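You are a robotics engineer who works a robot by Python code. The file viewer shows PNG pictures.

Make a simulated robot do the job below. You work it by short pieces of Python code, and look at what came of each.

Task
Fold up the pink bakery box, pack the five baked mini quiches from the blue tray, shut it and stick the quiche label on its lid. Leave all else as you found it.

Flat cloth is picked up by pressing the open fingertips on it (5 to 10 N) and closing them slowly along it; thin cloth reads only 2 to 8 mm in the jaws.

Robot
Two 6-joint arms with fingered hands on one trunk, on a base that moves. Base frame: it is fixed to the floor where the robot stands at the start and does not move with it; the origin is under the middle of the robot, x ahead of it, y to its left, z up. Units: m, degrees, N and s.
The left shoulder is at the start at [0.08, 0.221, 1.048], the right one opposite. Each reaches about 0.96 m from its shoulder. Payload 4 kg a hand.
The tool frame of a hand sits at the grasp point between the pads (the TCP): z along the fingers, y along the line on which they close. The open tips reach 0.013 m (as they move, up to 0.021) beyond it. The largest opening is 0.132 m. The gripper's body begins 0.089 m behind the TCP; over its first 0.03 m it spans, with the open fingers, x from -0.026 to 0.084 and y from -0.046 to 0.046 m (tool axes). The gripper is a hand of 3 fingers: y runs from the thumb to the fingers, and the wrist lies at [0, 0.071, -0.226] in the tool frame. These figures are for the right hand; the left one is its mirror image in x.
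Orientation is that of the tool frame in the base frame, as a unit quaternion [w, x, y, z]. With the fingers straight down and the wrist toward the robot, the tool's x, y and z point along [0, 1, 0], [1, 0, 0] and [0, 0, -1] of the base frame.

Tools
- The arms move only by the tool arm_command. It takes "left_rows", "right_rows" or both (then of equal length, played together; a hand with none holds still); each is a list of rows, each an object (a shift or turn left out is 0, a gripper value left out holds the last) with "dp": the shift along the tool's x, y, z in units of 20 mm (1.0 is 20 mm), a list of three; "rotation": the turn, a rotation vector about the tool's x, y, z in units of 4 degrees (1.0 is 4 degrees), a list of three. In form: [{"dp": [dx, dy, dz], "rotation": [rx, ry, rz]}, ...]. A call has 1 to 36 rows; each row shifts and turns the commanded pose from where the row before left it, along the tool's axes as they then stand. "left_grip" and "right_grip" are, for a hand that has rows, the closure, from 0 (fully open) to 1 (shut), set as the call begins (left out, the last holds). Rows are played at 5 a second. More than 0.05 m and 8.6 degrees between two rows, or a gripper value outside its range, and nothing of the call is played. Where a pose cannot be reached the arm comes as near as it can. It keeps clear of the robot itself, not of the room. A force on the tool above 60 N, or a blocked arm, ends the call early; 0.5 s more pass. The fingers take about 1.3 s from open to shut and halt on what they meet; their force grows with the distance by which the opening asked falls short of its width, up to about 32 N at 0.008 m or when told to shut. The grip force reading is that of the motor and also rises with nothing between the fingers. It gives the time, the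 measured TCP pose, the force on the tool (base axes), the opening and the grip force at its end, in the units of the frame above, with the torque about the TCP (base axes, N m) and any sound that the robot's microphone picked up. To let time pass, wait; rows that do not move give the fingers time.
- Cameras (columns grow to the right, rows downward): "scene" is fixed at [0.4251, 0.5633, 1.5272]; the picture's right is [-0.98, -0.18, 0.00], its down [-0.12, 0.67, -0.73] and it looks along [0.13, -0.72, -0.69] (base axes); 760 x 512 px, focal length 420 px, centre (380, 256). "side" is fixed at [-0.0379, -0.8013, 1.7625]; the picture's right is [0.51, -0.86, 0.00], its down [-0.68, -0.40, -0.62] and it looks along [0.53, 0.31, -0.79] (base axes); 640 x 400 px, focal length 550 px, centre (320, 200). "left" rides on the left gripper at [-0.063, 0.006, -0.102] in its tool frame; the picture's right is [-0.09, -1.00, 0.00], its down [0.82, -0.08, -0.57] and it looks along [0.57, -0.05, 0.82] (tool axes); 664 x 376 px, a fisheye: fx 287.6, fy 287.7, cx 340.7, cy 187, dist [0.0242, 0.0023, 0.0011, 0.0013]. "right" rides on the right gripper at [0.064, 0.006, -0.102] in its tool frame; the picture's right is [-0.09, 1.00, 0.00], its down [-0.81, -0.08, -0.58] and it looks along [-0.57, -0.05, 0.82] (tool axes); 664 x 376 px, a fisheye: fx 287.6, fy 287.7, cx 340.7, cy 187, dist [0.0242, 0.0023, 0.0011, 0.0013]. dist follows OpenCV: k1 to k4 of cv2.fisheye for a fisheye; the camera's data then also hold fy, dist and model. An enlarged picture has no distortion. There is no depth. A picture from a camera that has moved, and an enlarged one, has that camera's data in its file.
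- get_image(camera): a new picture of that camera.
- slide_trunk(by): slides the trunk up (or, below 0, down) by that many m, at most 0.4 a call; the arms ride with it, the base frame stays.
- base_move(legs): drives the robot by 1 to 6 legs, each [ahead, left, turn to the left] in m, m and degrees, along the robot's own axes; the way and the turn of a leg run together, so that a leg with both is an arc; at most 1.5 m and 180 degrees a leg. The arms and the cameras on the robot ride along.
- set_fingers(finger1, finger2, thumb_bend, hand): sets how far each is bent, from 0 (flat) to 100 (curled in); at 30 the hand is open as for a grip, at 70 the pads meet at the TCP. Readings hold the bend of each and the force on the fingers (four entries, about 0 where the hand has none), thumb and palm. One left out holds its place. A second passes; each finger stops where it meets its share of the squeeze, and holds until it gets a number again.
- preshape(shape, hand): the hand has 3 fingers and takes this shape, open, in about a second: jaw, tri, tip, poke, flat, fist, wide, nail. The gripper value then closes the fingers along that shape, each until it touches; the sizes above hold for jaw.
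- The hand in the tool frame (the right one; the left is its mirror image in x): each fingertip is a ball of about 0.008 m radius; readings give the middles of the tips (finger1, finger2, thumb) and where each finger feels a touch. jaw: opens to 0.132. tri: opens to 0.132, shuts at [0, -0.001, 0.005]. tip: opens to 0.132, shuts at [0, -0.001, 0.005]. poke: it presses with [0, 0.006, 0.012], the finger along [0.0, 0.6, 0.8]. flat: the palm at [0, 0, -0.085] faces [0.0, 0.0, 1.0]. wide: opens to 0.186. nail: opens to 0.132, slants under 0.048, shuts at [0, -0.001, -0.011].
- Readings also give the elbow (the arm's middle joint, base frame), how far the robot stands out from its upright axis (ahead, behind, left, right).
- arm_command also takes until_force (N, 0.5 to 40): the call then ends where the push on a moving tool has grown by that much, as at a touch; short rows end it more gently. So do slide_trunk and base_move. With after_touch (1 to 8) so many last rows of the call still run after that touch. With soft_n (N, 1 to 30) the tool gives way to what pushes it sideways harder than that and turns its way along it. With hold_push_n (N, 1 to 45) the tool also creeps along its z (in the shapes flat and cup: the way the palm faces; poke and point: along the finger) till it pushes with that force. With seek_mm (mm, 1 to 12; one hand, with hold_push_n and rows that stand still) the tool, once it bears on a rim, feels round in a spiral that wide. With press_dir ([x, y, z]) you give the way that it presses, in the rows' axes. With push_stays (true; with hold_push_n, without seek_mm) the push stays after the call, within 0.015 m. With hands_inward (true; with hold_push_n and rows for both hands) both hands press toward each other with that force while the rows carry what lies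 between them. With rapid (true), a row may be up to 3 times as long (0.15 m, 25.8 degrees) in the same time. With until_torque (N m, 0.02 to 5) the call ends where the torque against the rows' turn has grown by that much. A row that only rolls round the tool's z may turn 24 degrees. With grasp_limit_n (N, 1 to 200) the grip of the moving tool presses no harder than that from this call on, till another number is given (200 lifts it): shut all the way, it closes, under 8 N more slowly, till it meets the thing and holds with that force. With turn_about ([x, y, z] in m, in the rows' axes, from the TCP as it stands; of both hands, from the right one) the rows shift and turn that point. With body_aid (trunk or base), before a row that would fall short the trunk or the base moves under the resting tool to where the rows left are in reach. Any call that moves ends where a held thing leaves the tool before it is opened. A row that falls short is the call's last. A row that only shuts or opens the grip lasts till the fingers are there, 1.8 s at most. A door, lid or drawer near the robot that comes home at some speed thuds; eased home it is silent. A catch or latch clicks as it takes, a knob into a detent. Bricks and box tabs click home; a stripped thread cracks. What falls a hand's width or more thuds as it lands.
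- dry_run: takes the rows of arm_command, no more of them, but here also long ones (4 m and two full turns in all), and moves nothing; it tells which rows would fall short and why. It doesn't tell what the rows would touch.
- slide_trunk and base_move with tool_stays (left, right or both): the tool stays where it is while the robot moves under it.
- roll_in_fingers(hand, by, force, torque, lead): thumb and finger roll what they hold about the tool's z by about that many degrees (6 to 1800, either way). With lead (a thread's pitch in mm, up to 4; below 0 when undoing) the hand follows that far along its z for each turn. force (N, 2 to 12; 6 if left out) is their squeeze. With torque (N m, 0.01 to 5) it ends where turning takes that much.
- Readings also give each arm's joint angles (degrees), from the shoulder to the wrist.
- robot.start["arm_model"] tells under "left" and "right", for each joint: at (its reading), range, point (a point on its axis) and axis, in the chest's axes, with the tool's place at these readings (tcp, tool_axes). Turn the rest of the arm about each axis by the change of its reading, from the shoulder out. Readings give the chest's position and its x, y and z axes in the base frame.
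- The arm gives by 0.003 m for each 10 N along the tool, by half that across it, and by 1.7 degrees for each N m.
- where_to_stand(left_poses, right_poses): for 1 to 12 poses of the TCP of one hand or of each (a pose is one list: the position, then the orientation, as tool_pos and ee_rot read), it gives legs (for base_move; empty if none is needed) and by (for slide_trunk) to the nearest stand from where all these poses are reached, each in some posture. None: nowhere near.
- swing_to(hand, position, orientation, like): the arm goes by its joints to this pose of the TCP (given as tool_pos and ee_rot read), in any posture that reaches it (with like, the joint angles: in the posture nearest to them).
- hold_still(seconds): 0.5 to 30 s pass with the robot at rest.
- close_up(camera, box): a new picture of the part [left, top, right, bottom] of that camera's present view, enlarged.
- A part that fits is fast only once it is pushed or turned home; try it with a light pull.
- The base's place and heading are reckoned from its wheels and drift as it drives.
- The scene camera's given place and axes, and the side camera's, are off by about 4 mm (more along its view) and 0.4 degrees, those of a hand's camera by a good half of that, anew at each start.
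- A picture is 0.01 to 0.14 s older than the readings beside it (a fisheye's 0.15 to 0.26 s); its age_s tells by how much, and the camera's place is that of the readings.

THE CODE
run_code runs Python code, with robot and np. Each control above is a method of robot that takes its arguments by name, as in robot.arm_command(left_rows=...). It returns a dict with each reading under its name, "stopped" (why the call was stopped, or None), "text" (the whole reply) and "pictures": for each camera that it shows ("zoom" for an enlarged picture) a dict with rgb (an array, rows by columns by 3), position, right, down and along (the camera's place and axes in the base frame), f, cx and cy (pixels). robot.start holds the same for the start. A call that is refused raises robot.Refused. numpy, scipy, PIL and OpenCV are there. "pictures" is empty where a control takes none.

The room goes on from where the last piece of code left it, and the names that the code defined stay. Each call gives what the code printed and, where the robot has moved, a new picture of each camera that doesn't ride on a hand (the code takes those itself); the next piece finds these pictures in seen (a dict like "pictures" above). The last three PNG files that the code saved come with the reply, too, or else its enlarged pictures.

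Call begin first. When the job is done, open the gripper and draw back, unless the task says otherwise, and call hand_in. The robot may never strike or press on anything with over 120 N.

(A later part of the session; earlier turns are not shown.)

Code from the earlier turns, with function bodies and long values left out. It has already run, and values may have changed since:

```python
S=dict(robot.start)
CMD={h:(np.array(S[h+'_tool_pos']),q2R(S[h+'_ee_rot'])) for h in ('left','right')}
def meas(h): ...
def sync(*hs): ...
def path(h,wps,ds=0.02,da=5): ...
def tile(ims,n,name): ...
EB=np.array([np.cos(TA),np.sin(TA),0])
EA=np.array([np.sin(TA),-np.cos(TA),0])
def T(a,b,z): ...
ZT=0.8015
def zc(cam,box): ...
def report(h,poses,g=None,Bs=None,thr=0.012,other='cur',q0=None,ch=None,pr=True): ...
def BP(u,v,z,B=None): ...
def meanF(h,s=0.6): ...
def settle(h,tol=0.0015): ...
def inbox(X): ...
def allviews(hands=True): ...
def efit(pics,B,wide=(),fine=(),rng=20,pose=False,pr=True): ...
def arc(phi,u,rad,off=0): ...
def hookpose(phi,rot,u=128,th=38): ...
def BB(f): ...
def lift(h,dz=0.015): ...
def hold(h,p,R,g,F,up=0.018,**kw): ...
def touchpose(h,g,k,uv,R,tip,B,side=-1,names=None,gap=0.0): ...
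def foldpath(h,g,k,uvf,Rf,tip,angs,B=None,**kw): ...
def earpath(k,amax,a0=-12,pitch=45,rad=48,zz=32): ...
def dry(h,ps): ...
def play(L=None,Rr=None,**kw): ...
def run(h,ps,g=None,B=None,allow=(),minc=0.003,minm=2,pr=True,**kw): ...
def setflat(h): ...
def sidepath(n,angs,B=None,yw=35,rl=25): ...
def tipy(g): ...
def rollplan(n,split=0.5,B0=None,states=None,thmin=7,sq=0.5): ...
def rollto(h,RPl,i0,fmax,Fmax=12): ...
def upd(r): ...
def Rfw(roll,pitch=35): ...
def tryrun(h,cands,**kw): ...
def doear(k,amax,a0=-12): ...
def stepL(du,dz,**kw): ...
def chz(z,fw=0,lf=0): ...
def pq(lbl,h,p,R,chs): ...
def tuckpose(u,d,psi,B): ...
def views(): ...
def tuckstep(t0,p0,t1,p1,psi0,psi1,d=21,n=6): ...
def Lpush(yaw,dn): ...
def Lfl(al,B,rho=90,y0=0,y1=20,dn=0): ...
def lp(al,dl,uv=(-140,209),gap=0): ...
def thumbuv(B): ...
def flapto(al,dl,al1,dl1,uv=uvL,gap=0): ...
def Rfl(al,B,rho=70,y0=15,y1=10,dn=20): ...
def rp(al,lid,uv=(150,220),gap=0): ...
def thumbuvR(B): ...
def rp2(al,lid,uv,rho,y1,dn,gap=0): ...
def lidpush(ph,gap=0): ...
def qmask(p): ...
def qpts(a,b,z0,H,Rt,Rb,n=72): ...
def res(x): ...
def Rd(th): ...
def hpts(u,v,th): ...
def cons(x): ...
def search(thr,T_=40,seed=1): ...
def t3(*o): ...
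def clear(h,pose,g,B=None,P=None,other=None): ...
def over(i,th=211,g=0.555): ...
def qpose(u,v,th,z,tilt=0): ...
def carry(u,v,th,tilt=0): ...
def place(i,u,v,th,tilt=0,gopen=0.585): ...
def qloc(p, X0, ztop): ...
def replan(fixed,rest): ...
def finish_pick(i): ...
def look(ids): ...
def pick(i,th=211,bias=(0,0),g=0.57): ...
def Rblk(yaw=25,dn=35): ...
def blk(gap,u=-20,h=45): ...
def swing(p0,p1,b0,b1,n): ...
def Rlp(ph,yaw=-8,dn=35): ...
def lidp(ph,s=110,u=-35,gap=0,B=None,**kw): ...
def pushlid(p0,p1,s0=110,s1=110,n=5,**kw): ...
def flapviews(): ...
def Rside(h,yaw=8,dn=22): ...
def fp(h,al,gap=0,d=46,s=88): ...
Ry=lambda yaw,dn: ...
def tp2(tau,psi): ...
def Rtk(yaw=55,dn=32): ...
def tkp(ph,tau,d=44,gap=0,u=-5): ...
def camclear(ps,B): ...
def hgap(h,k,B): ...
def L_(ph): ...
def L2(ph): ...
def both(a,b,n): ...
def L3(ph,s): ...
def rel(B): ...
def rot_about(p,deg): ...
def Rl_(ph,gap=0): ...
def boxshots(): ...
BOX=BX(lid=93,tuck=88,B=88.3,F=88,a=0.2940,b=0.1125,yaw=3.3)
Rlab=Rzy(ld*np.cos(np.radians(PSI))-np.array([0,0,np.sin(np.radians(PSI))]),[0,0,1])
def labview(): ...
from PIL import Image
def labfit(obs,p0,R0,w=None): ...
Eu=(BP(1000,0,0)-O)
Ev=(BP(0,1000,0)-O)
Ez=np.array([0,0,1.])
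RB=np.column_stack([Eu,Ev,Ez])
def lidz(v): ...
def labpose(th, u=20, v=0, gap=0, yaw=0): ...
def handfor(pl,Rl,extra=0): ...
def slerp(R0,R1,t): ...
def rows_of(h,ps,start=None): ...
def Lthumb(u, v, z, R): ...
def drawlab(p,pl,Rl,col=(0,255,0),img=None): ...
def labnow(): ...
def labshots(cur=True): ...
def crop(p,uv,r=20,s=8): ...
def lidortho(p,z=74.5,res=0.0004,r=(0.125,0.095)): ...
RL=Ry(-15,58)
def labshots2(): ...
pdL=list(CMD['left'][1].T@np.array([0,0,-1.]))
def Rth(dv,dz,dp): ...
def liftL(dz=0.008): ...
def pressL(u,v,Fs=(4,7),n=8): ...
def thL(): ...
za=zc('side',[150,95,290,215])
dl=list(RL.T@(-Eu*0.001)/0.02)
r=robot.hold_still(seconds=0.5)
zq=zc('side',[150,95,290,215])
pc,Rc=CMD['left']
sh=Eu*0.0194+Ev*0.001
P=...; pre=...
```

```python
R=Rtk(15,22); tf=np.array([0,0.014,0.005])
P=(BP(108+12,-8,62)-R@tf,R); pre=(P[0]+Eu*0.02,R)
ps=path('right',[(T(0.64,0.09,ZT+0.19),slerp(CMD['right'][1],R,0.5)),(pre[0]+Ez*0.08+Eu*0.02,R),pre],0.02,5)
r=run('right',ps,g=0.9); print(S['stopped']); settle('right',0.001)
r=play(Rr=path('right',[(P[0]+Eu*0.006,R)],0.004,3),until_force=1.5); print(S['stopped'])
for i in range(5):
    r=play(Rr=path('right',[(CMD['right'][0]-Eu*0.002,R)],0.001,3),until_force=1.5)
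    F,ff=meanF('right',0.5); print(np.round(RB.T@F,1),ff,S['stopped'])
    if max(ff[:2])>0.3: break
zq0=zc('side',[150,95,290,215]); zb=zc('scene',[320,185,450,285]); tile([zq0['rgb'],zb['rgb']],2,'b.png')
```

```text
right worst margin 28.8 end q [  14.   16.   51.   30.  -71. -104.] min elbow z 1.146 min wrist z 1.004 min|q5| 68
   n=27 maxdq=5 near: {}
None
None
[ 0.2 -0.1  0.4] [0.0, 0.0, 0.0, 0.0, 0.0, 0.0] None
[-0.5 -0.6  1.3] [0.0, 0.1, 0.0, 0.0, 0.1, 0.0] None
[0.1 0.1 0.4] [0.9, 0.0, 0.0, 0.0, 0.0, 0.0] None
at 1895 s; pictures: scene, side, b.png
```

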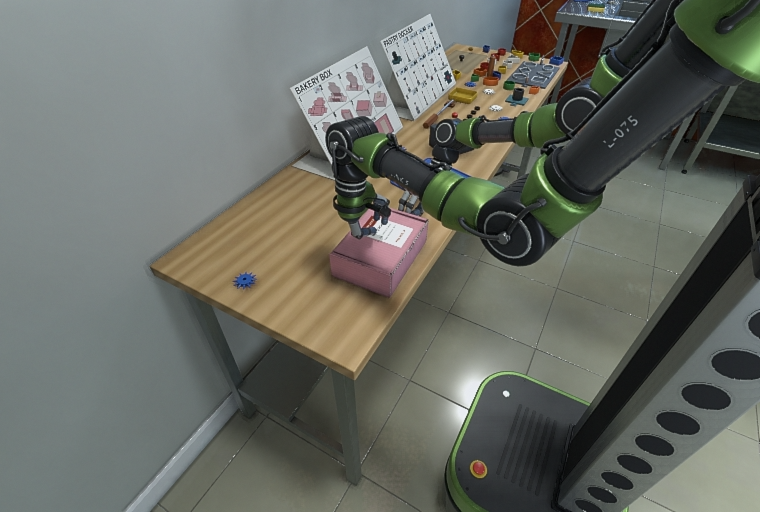

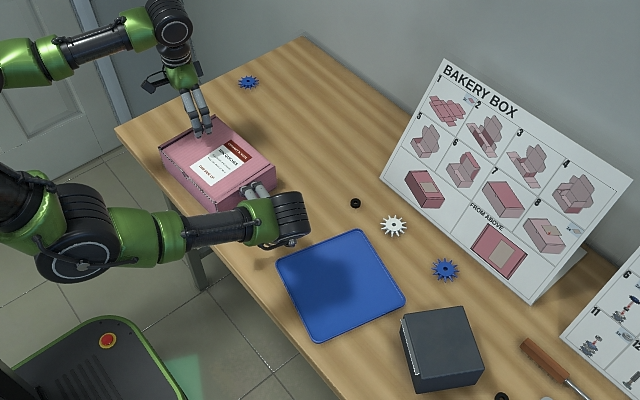

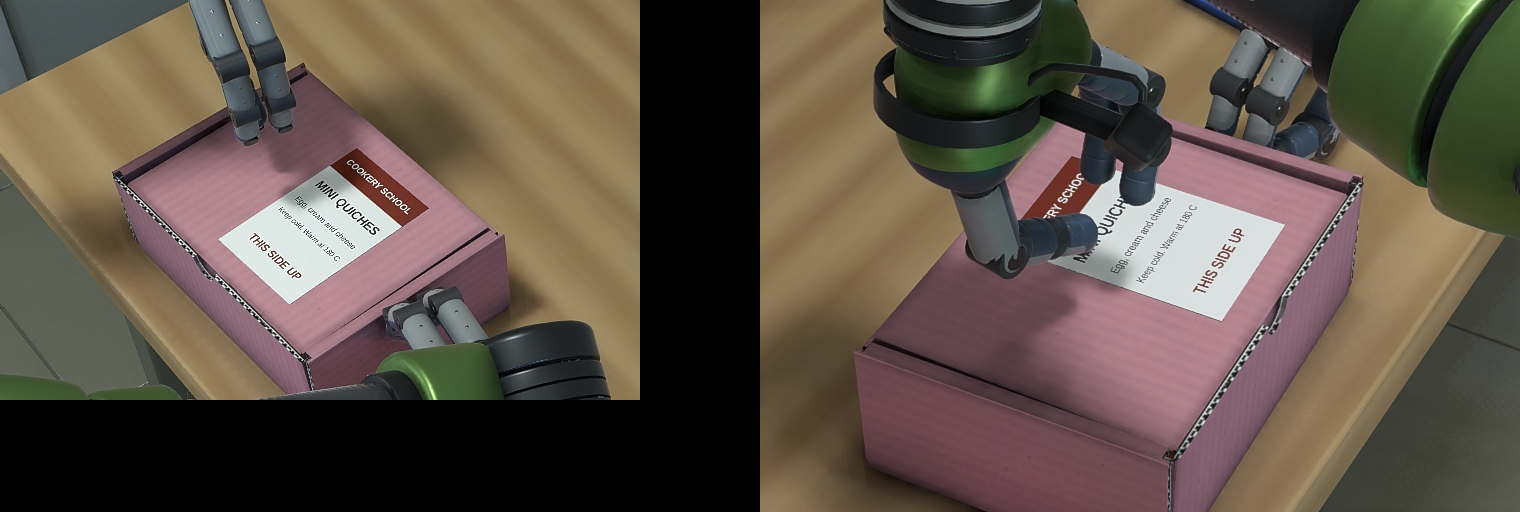

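```python
pm,Rm=meas('right'); print(np.round(inbox(pm+Rm@np.array(S['right_fingertips'])[0]),1))
pre=Lthumb(-28,-16,80,RL); P=Lthumb(-28,-16,66,RL)
run('left',path('left',[(pre[0]+Ez*0.015,RL),pre],0.012,3),g=None,allow=('lid','tuck'),pr=False,until_force=3)
settle('left',0.001)
r=play(L=path('left',[P],0.001,3),until_force=1.5)
r=robot.arm_command(left_rows=[{'dp':[0,0,0]}]*5,hold_push_n=2.5,press_dir=pdL); upd(r)
print(thL(),np.round(RB.T@np.array(r['left_mean force']),2))
dl=list(RL.T@(Eu*0.001)/0.02)
for i in range(7):
    r=robot.arm_command(left_rows=[{'dp':dl}]*4,hold_push_n=2.5,press_dir=pdL); upd(r)
    print(r['stopped'],r.get('heard'),thL(),np.round(RB.T@np.array(r['left_wrist_force']),2),r['left_finger forces'][4],r['right_finger forces'][:2])
liftL(0.012)
pc,Rc=CMD['left']
run('left',path('left',[(pc+Ez*0.03,Rc),(pc+Ez*0.04-Eu*0.06,Rc)],0.015,3),g=None,pr=False)
zq=zc('side',[150,95,290,215])
tile([lidortho(zq0,73),lidortho(zq,73)],2,'c.png')
```

```text
[118.  -18.   65.8]
[-27.3 -16.4  79.8] [-0.73  0.5   2.12]
None None [-23.1 -16.8  80.3] [-1.77 -0.72  3.1 ] 3.2 [0.4, 0.0]
None None [-22.4 -16.5  79.4] [-4.08 -0.65  4.6 ] 7.7 [1.0, 0.0]
None None [-20.  -16.2  80.3] [-5.47  0.93  0.9 ] 6.9 [3.9, 0.1]
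None None [-10.2 -17.1  80.8] [-1.47  0.41  0.2 ] 0.0 [0.0, 0.0]
None None [ -5.9 -17.2  79.8] [-1.24 -0.04  3.3 ] 3.0 [0.0, 0.0]
None None [ -5.6 -15.1  80.8] [-1.28 -0.99  4.5 ] 3.8 [0.1, 0.1]
None None [ -1.  -15.   80.7] [-1.28  0.47  2.9 ] 3.1 [0.0, 0.0]
at 1915 s; pictures: scene, side, c.png
```

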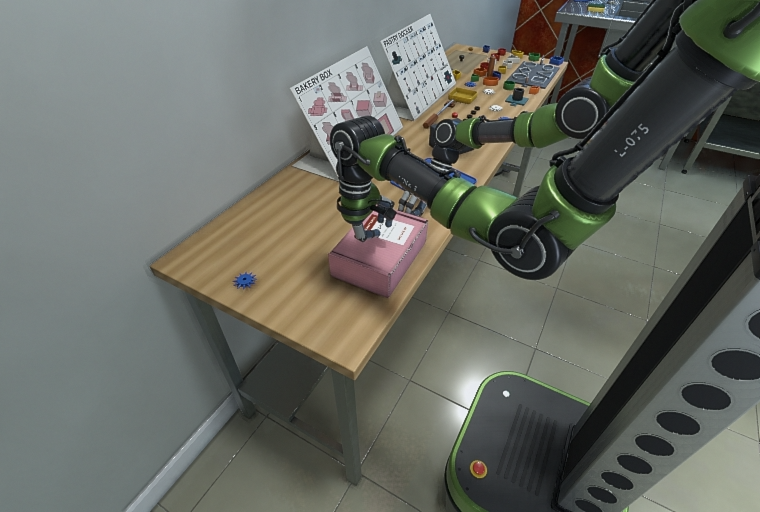

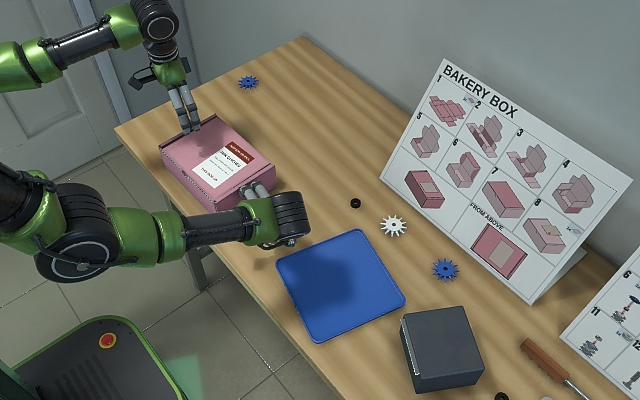

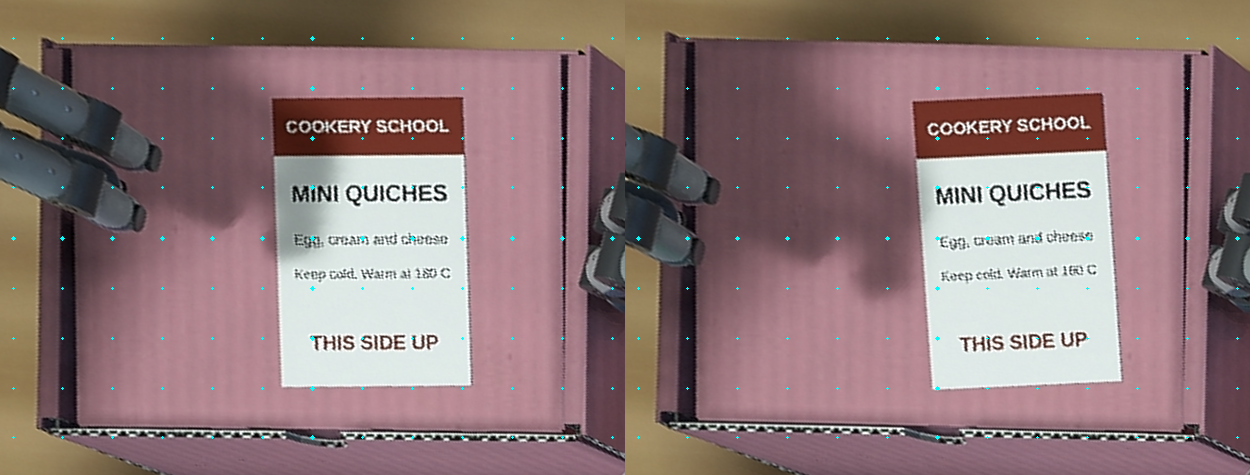

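```python
pc,Rc=CMD['right']
r=run('right',path('right',[(pc+Eu*0.02,Rc),(pc+Eu*0.05+Ez*0.09,Rc),(T(0.75,0.09,ZT+0.19),slerp(Rc,Rlab,0.5))],0.02,4),g=None,allow=('SR','TR','eFR','eBR','IR'),pr=False); print(S['stopped'])
pc,Rc=CMD['left']
r=run('left',path('left',[(BP(-190,-30,150),slerp(Rc,Ry(15,25),0.5)),(BP(-230,-50,110),Ry(15,25))],0.02,4),g=None,pr=False); print(S['stopped'])
r=robot.hold_still(seconds=0.5); upd(r)
za=zc('side',[150,100,290,220]); zb=zc('scene',[320,195,440,300])
tile([lidortho(za,73),lidortho(zb,73)],2,'c.png'); tile([za['rgb'],zb['rgb']],2,'b.png')
```

```text
None
None
at 1923 s; pictures: scene, side, c.png, b.png
```

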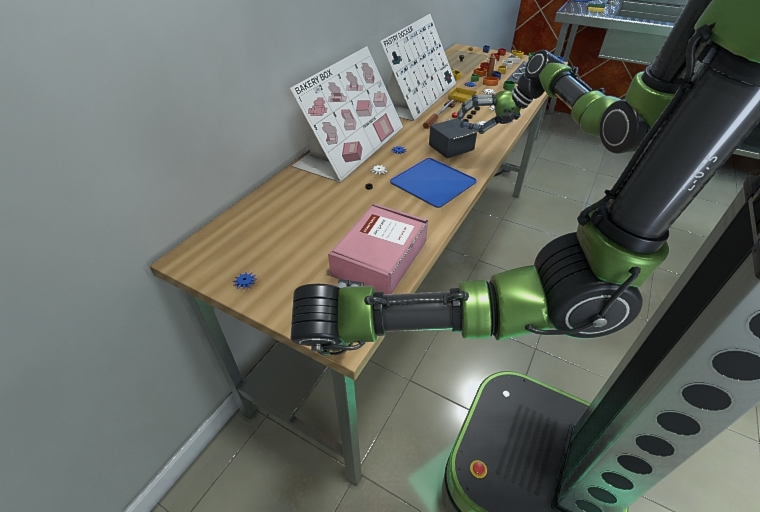

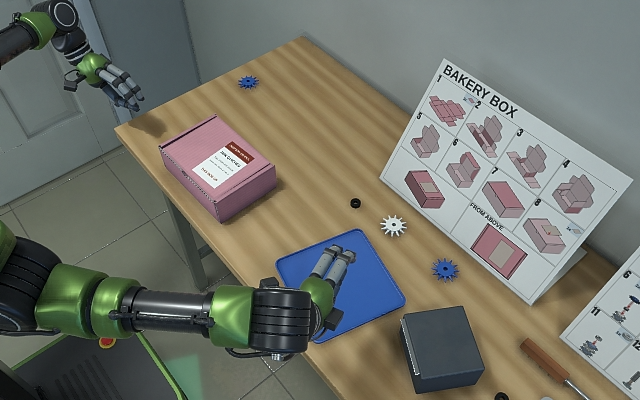

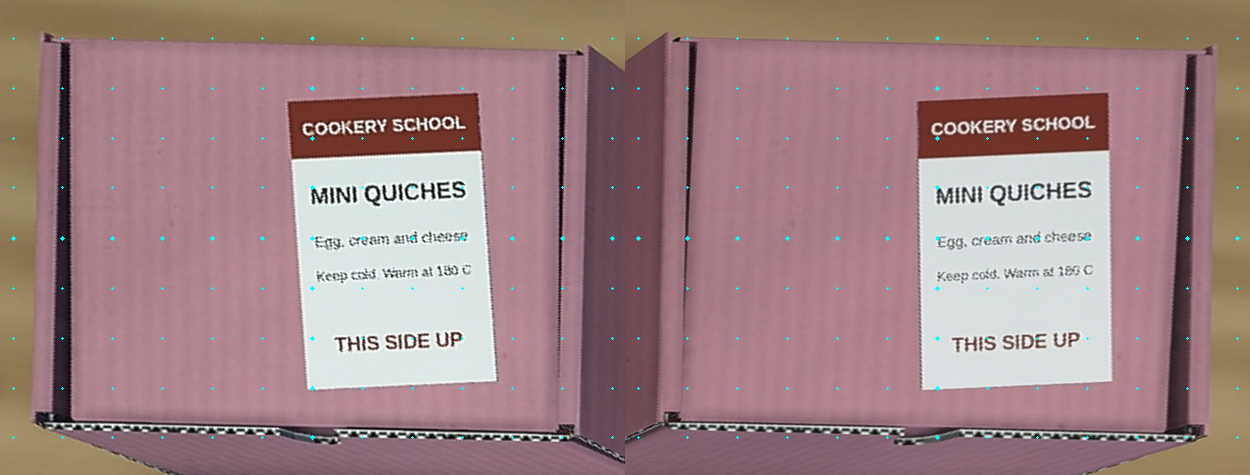

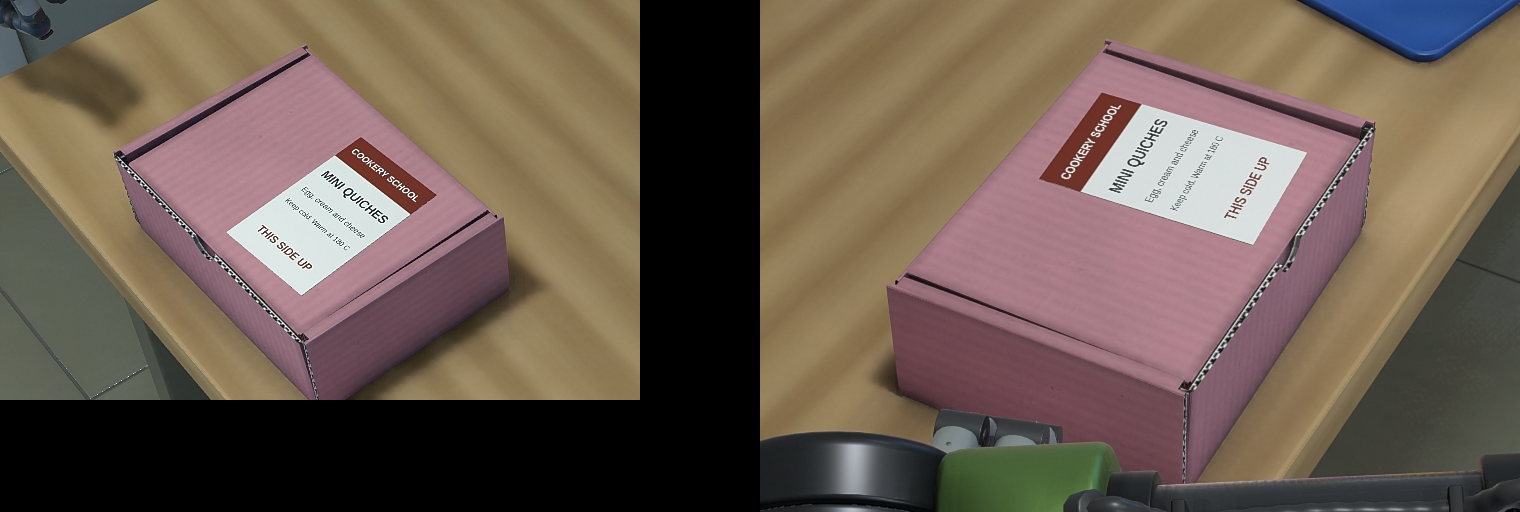

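```python
sh=-Eu*0.0008+Ev*0.001
BOX['a']+=sh@EA; BOX['b']+=sh@EB; BOX['yaw']=2.1
O=BP(0,0,0); Eu=(BP(1000,0,0)-O); Ev=(BP(0,1000,0)-O); RB=np.column_stack([Eu,Ev,Ez])
zA=za; zB=zb
tile([lidortho(za,73),lidortho(zb,73)],2,'c.png')
THR=np.array([0.0004,-0.0164,0.0041])
def Rthumb(u,v,z,R): return BP(u,v,z)+Ez*0.008-R@THR, R
for yaw in (0,15):
    RR=Rtk(yaw,58)
    pre=Rthumb(84,-16,82,RR)
    ps=path('right',[(T(0.6,0.09,ZT+0.2),slerp(CMD['right'][1],RR,0.6)),(pre[0]+Ez*0.05+Eu*0.02,RR),pre,Rthumb(84,-16,72,RR),Rthumb(60,-16,72,RR)],0.02,5)
    print(yaw,end=' '); report('right',ps,0.9,thr=0.02)
```

```text
0 right worst margin 14.8 end q [-14.  14.  75.  -8. -90. -78.] min elbow z 1.150 min wrist z 1.124 min|q5| 85
   n=27 maxdq=3 near: {'eFR': '14 th_2 @24', 'SR': '6 th_1 @24', 'TR': '3 th_2 @24', 'IR': '3 th_2 @24', 'lid': '0 th_tip @24', 'dR': '5 th_2 @24'}
15 right worst margin 12.1 end q [-15.  12.  78.  -7. -93. -63.] min elbow z 1.149 min wrist z 1.124 min|q5| 85
   n=25 maxdq=4 near: {'eFR': '12 th_1 @22', 'SR': '6 th_1 @22', 'TR': '4 th_2 @22', 'IR': '4 th_2 @22', 'lid': '0 th_tip @22', 'dR': '5 th_2 @22'}
at 1923 s; pictures: c.png
```

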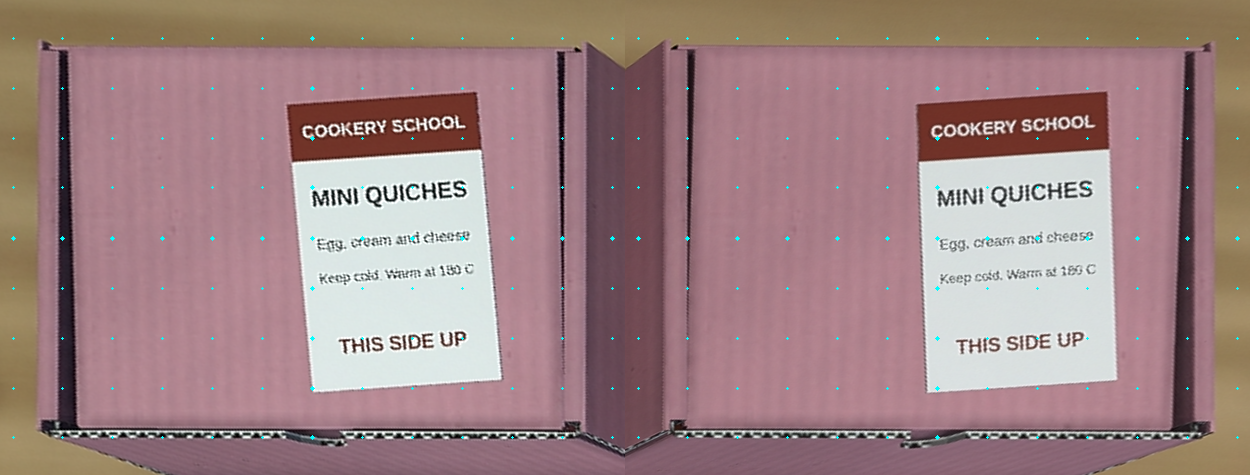

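```python
RR=Rtk(0,60); pdR=list(RR.T@np.array([0,0,-1.]))
pre=Rthumb(84,-16,81,RR)
ps=path('right',[(T(0.6,0.09,ZT+0.2),slerp(CMD['right'][1],RR,0.6)),(pre[0]+Ez*0.05+Eu*0.02,RR),pre],0.02,5)
r=run('right',ps,g=0.9,pr=False); print(S['stopped']); settle('right',0.001)
def thR():
    pm,Rm=meas('right'); return np.round(inbox(pm+Rm@np.array(S['right_fingertips'])[2]),1)
print(S['right_fingertips'],thR())
r=play(Rr=path('right',[Rthumb(84,-16,67,RR)],0.001,3),until_force=1.5)
r=robot.arm_command(right_rows=[{'dp':[0,0,0]}]*5,hold_push_n=2,press_dir=pdR); upd(r)
print(thR(),np.round(RB.T@np.array(r['right_mean force']),2),r['right_finger forces'],r.get('right_touch'))
def labedge():
    # label corners and box edge from the scene zoom, box frame mm (camera terms)
    p=zc('scene',[320,195,440,300]); return p
dR_=list(RR.T@(-Eu*0.001)/0.02)
for i in range(5):
    r=robot.arm_command(right_rows=[{'dp':dR_}]*2+[{'dp':[0,0,0]}]*3,hold_push_n=2,press_dir=pdR); upd(r)
    print(r['stopped'],r.get('heard'),thR(),np.round(RB.T@np.array(r['right_mean force']),2),r['right_finger forces'][4])
zb=zc('scene',[320,195,440,300]); za=zc('side',[150,100,290,220])
tile([lidortho(zB,73),lidortho(zb,73)],2,'c.png'); tile([za['rgb'],zb['rgb']],2,'b.png')
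```

```text
None
[[0.0125, 0.0149, 0.0049], [-0.0118, 0.0147, 0.005], [0.0002, -0.0164, 0.0039]] [ 83.1 -16.2  89.1]
NEW KEY stopped in row 11 (right hand) the force on the tool changed by as much as was asked; the commanded pose now lies on the row's line, as far along as the tool got
[ 81.9 -15.8  79.7] [ 0.1  -0.16  1.72] [0.0, 0.0, 0.0, 0.0, 2.7, 0.1] [None, None, [-0.0048, -0.0164, 0.0143]]
None None [ 79.3 -15.1  80.5] [ 0.96 -0.18  2.78] 2.3
None None [ 79.3 -16.4  80.3] [ 0.94 -0.47  2.27] 1.7
None None [ 75.9 -16.   79.3] [ 0.59 -0.13  2.05] 1.4
None None [ 74.1 -15.9  81.2] [ 0.69 -0.4   2.18] 1.9
None None [ 73.4 -16.7  79.8] [ 1.72 -0.05  2.51] 3.1
at 1941 s; pictures: scene, side, c.png, b.png
```

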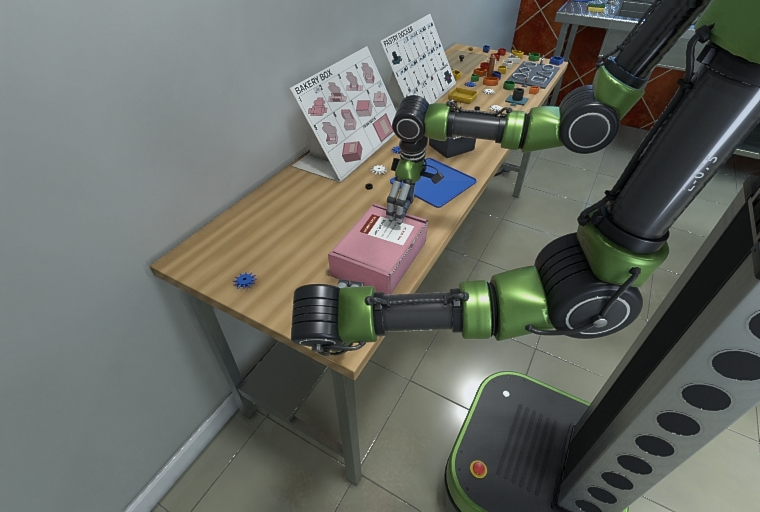

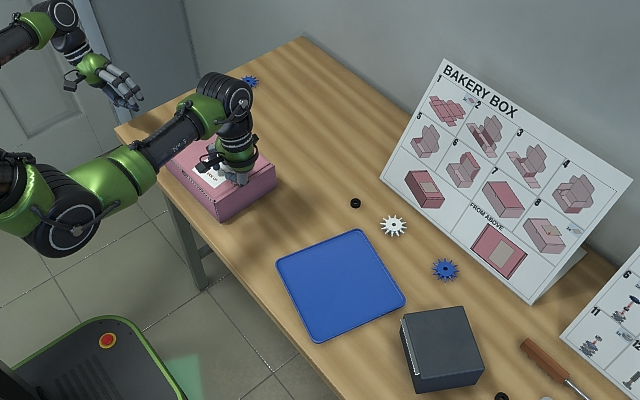

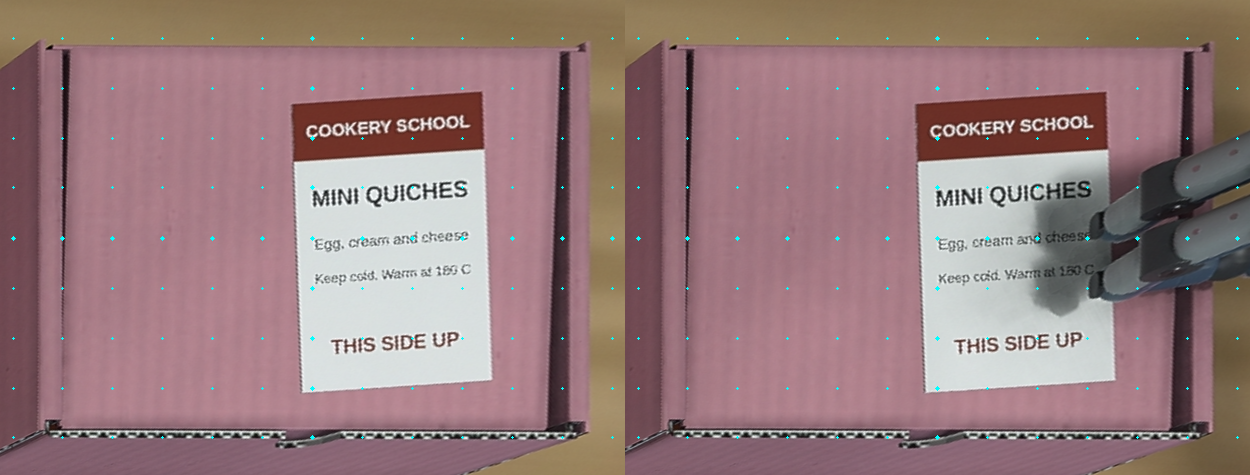

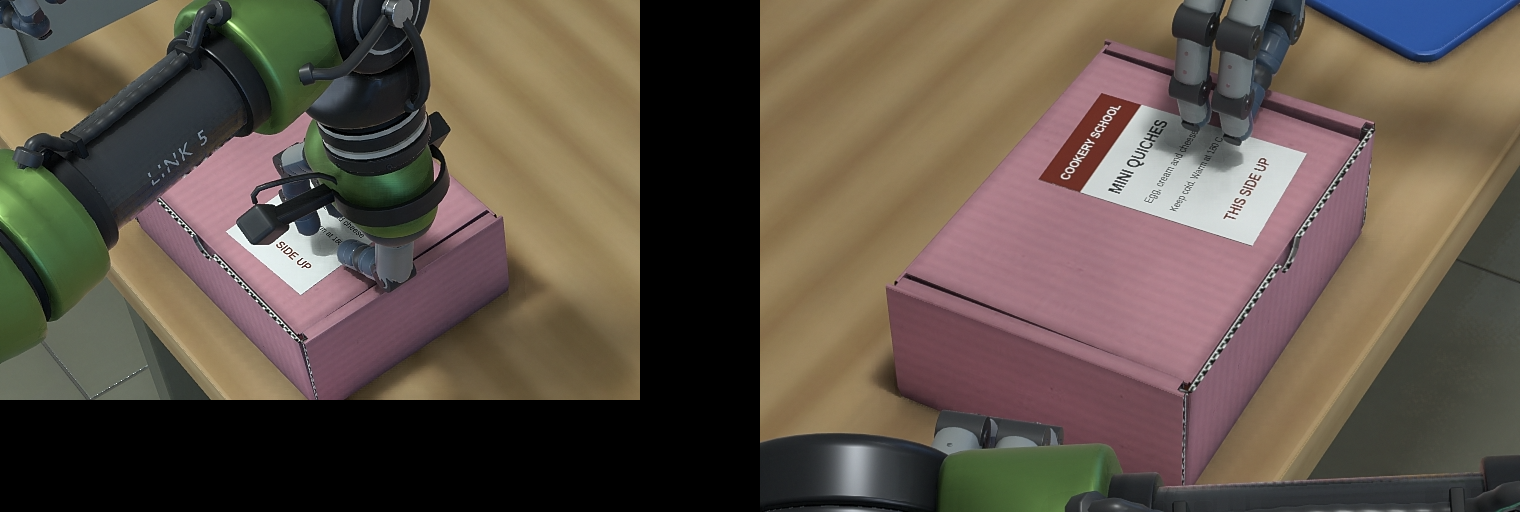

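```python
for i in range(3):
    r=robot.arm_command(right_rows=[{'dp':dR_}]*2+[{'dp':[0,0,0]}]*3,hold_push_n=2,press_dir=pdR); upd(r)
    print(r['stopped'],r.get('heard'),thR(),np.round(RB.T@np.array(r['right_mean force']),2),r['right_finger forces'][4],r.get('right_touch'))
zb=zc('scene',[320,195,440,300])
tile([lidortho(zB,73),lidortho(zb,73)],2,'c.png')
```

```text
None None [ 71.5 -15.   82.9] [ 1.56 -0.18  1.41] 0.0 None
None None [ 67.1 -15.2  81.9] [ 0.27 -0.33  1.63] 1.7 [None, None, [-0.0051, -0.0158, 0.0142]]
None None [ 67.2 -15.4  81.9] [ 0.92 -0.16  3.24] 3.4 [None, None, [-0.0051, -0.017, 0.0144]]
at 1945 s; pictures: scene, side, c.png
```

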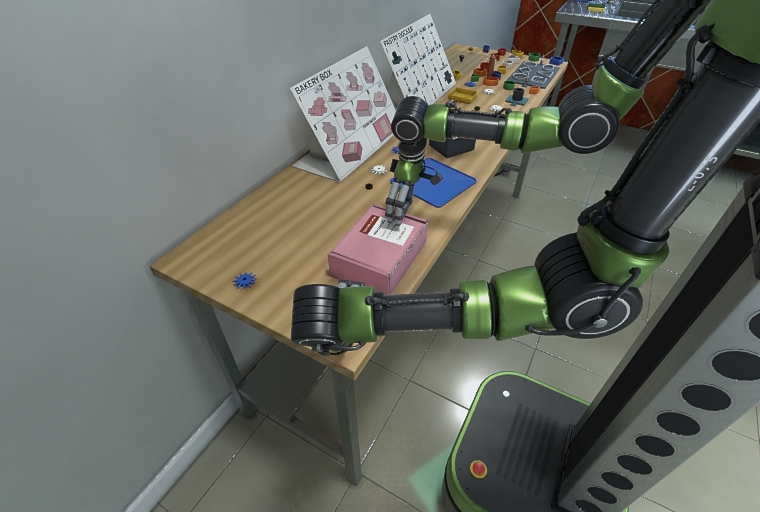

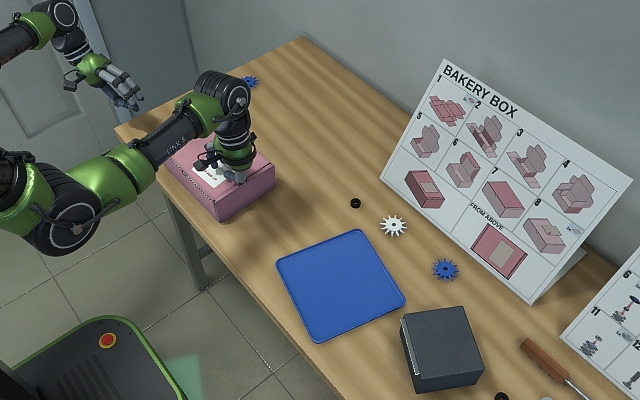

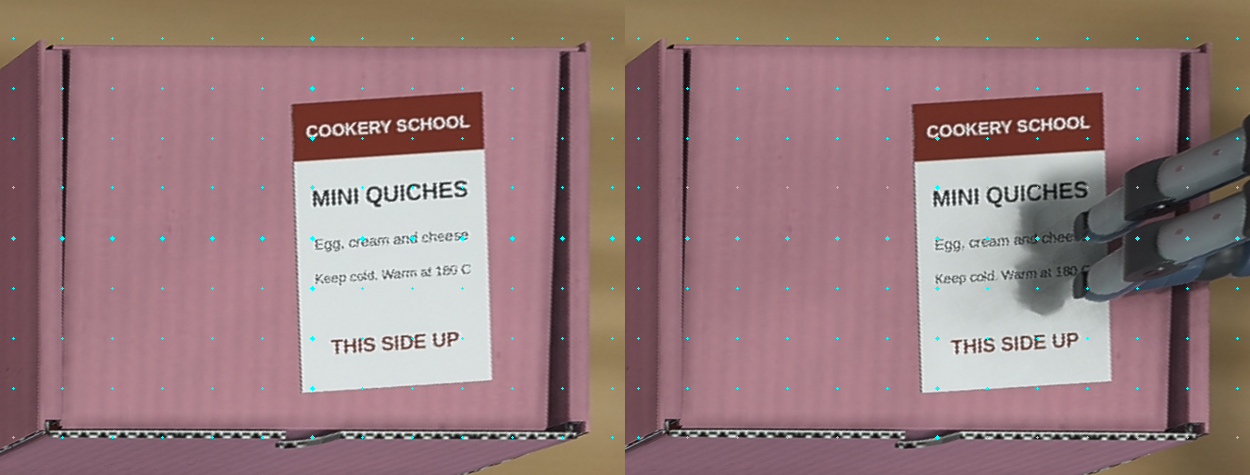

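```python
r=robot.arm_command(right_rows=[{'dp':list(RR.T@np.array([0,0,0.004])/0.02)}]*4); upd(r)
r=robot.hold_still(seconds=0.5); upd(r); sync('right')
pc,Rc=CMD['right']
r=run('right',path('right',[(pc+Ez*0.04,RR),(T(0.6,0.07,ZT+0.2),slerp(RR,Rlab,0.4)),(T(0.75,0.05,ZT+0.19),slerp(RR,Rlab,0.7))],0.02,4),g=None,pr=False); print(S['stopped'])
a=zc('side',[465,218,535,285]); c=zc('scene',[372,8,462,125])
Image.fromarray(a['rgb']).resize((1280,800),Image.LANCZOS).save('a.png'); Image.fromarray(c['rgb']).save('b.png')
```

```text
None
at 1952 s; pictures: scene, side, a.png, b.png
```

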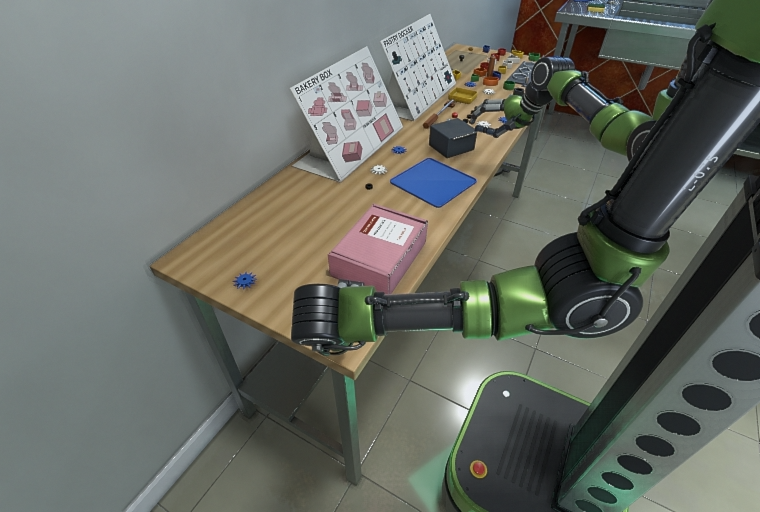

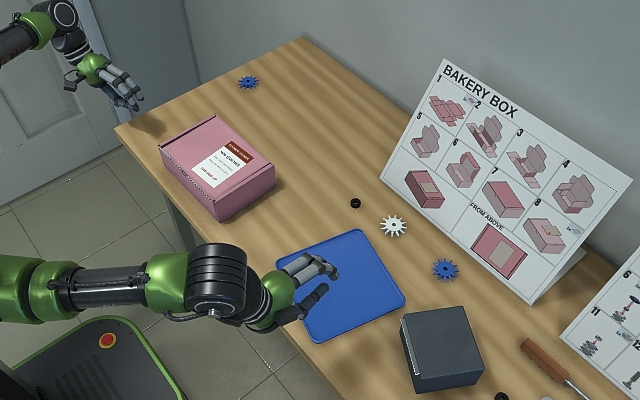

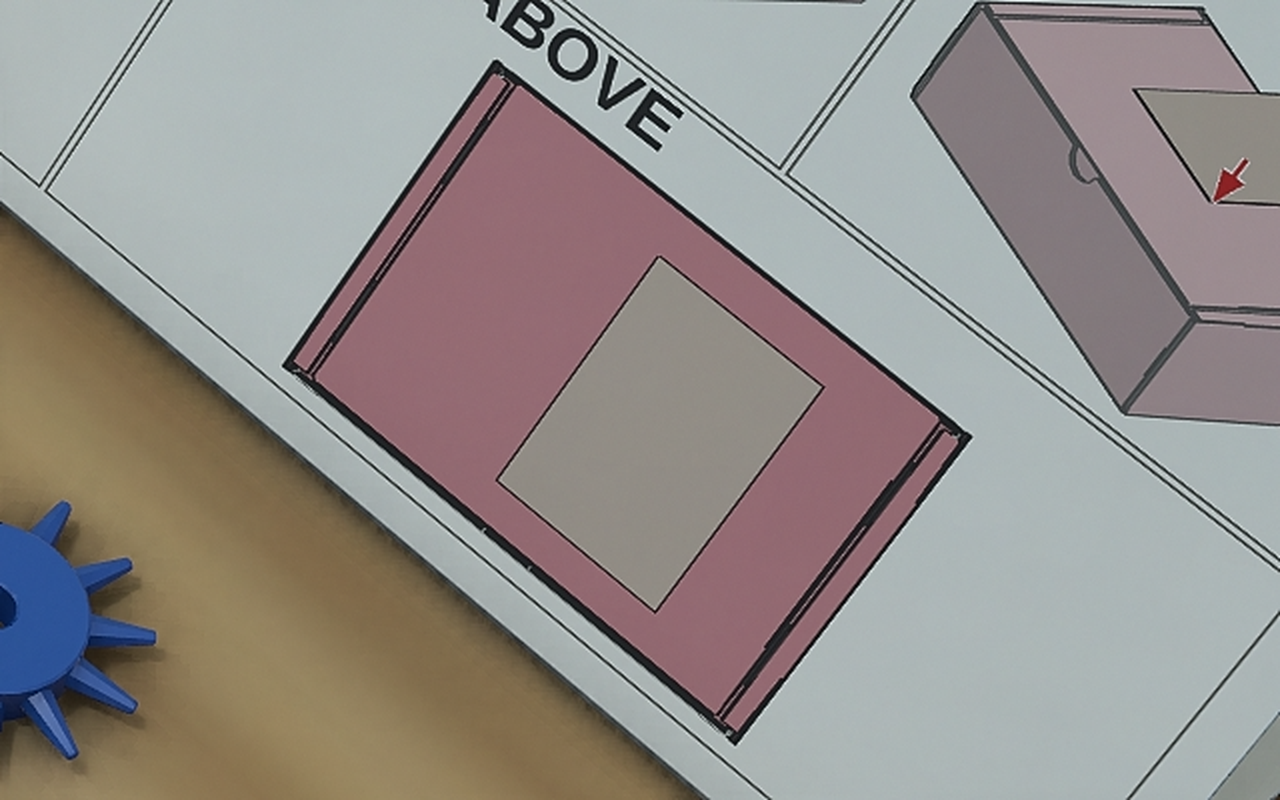

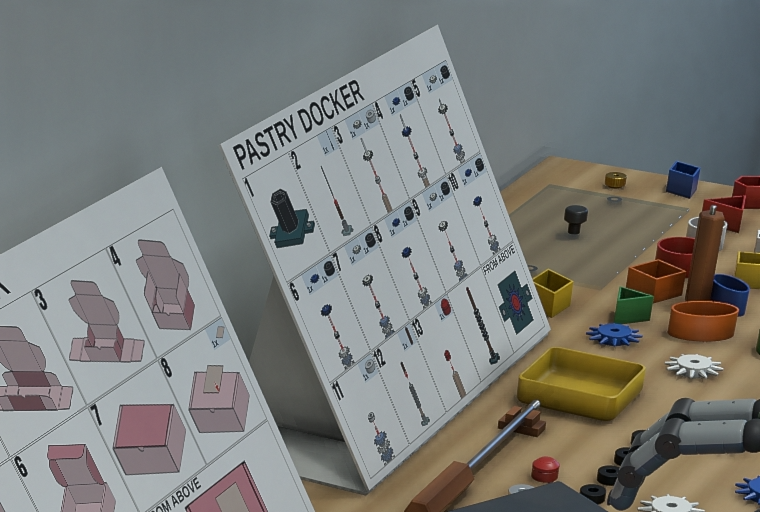

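```python
sh=-Eu*0.002
BOX['a']+=sh@EA; BOX['b']+=sh@EB; O=BP(0,0,0)
LCu,LCv,LY=32.0,-0.5,np.radians(3.4)
def lab2box(x,y):  # label coords -> thumb-centre target (nail bears 5 mm ahead)
    return LCu+x*np.cos(LY)-y*np.sin(LY)-5, LCv+x*np.sin(LY)+y*np.cos(LY)
zR0=zc('side',[150,100,290,220])
pc,Rc=CMD['left']
u,v=lab2box(0,0); pre=Lthumb(u,v,82,RL)
r=run('left',path('left',[(BP(-190,-30,150),slerp(Rc,RL,0.5)),(pre[0]+Ez*0.04-Eu*0.03,RL),pre],0.02,4),g=None,pr=False); print(S['stopped'])
pressL(u,v,(6,11),n=10)
def stroke(y,F=6,x0=30,x1=-30):
    u0,v0=lab2box(x0,y); u1,v1=lab2box(x1,y)
    run('left',path('left',[Lthumb(u0,v0,80,RL)],0.012,3),g=None,allow=('lid','tuck'),pr=False,until_force=3)
    settle('left',0.001)
    play(L=path('left',[Lthumb(u0,v0,66,RL)],0.001,3),until_force=2)
    d=(Eu*(u1-u0)+Ev*(v1-v0))/1000/20
    r=robot.arm_command(left_rows=[{'dp':[0,0,0]}]*8+[{'dp':list(RL.T@d/0.02)}]*20+[{'dp':[0,0,0]}]*5,hold_push_n=F,press_dir=pdL); upd(r)
    print(y,r['stopped'],thL(),np.round(RB.T@np.array(r['left_mean force']),2))
    liftL(0.011)
stroke(0)
za=zc('side',[150,100,290,220]); tile([lidortho(zR0,73),lidortho(za,73)],2,'c.png')
```

```text
None
(np.float64(27.0), np.float64(-0.5)) 6 None HEARD None [False] 7.0 [0.42, 0.89, 5.21] [25.1 -0.4 81.1]
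(np.float64(27.0), np.float64(-0.5)) 11 None HEARD None [False] 11.9 [-1.27, 1.68, 10.96] [25.2 -0.4 81.4]
0 None [-2.  -3.2 80.9] [2.3  0.15 5.48]
at 1980 s; pictures: scene, side, c.png
```

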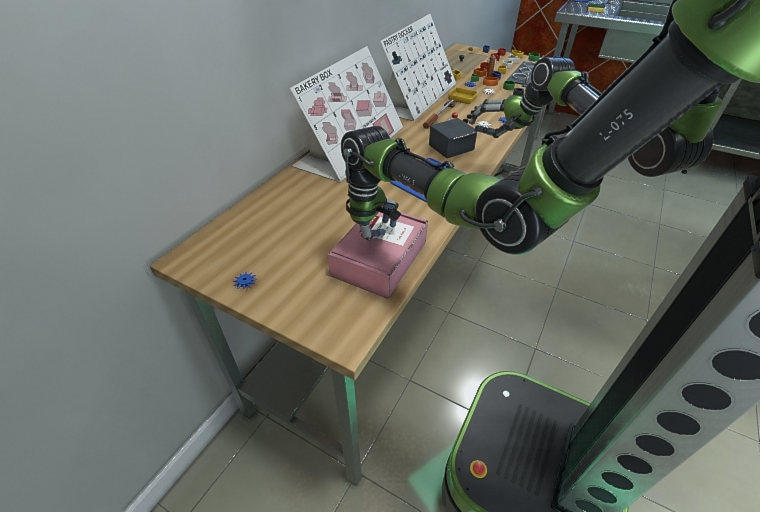

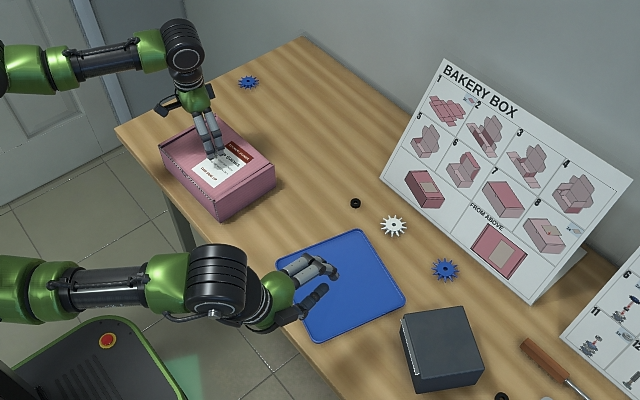

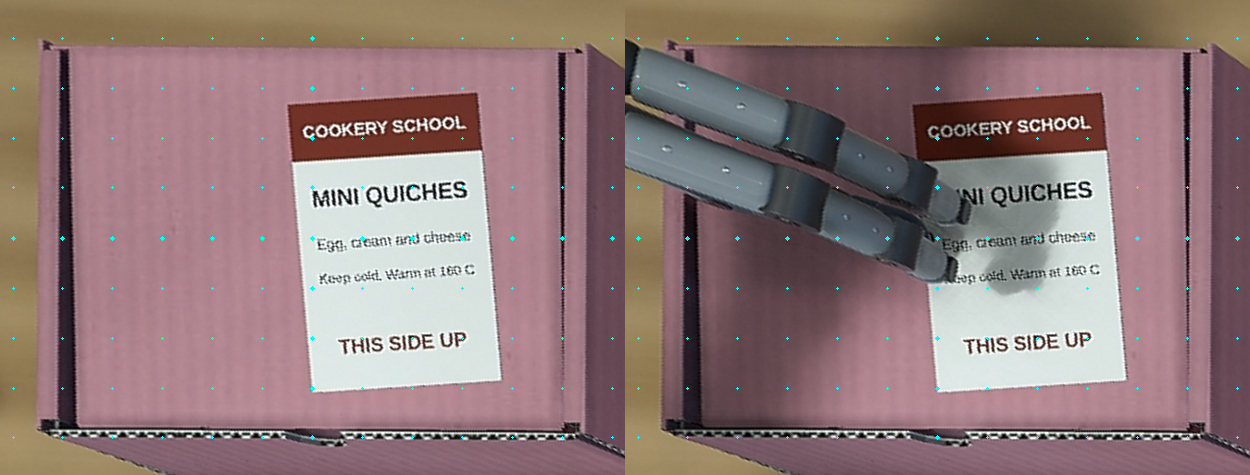

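```python
for y in (17,34,49,-17,-34,-49):
    stroke(y)
pc,Rc=CMD['left']
r=run('left',path('left',[(pc+Ez*0.04,RL),(BP(-190,-30,160),slerp(RL,Ry(15,25),0.5)),(BP(-230,-50,110),Ry(15,25))],0.02,4),g=None,pr=False); print(S['stopped'])
r=robot.hold_still(seconds=0.5); upd(r)
za=zc('side',[150,100,290,220]); zb=zc('scene',[320,195,440,300])
tile([lidortho(zR0,73),lidortho(za,73)],2,'c.png'); tile([za['rgb'],zb['rgb']],2,'b.png')
```

```text
17 None [-2.3 14.  82.1] [ 1.58 -0.01  5.8 ]
34 None [-5.1 30.2 82.4] [ 0.6  -0.27  6.06]
49 None [-3.7 47.6 82.4] [ 2.04 -0.19  5.83]
-17 None [ -1.3 -20.7  80.8] [1.93 0.03 5.59]
-34 None [ -1.  -34.3  79.5] [1.76 0.33 5.54]
-49 None [ -0.1 -50.5  78.8] [1.61 0.53 6.22]
None
at 2074 s; pictures: scene, side, c.png, b.png
```

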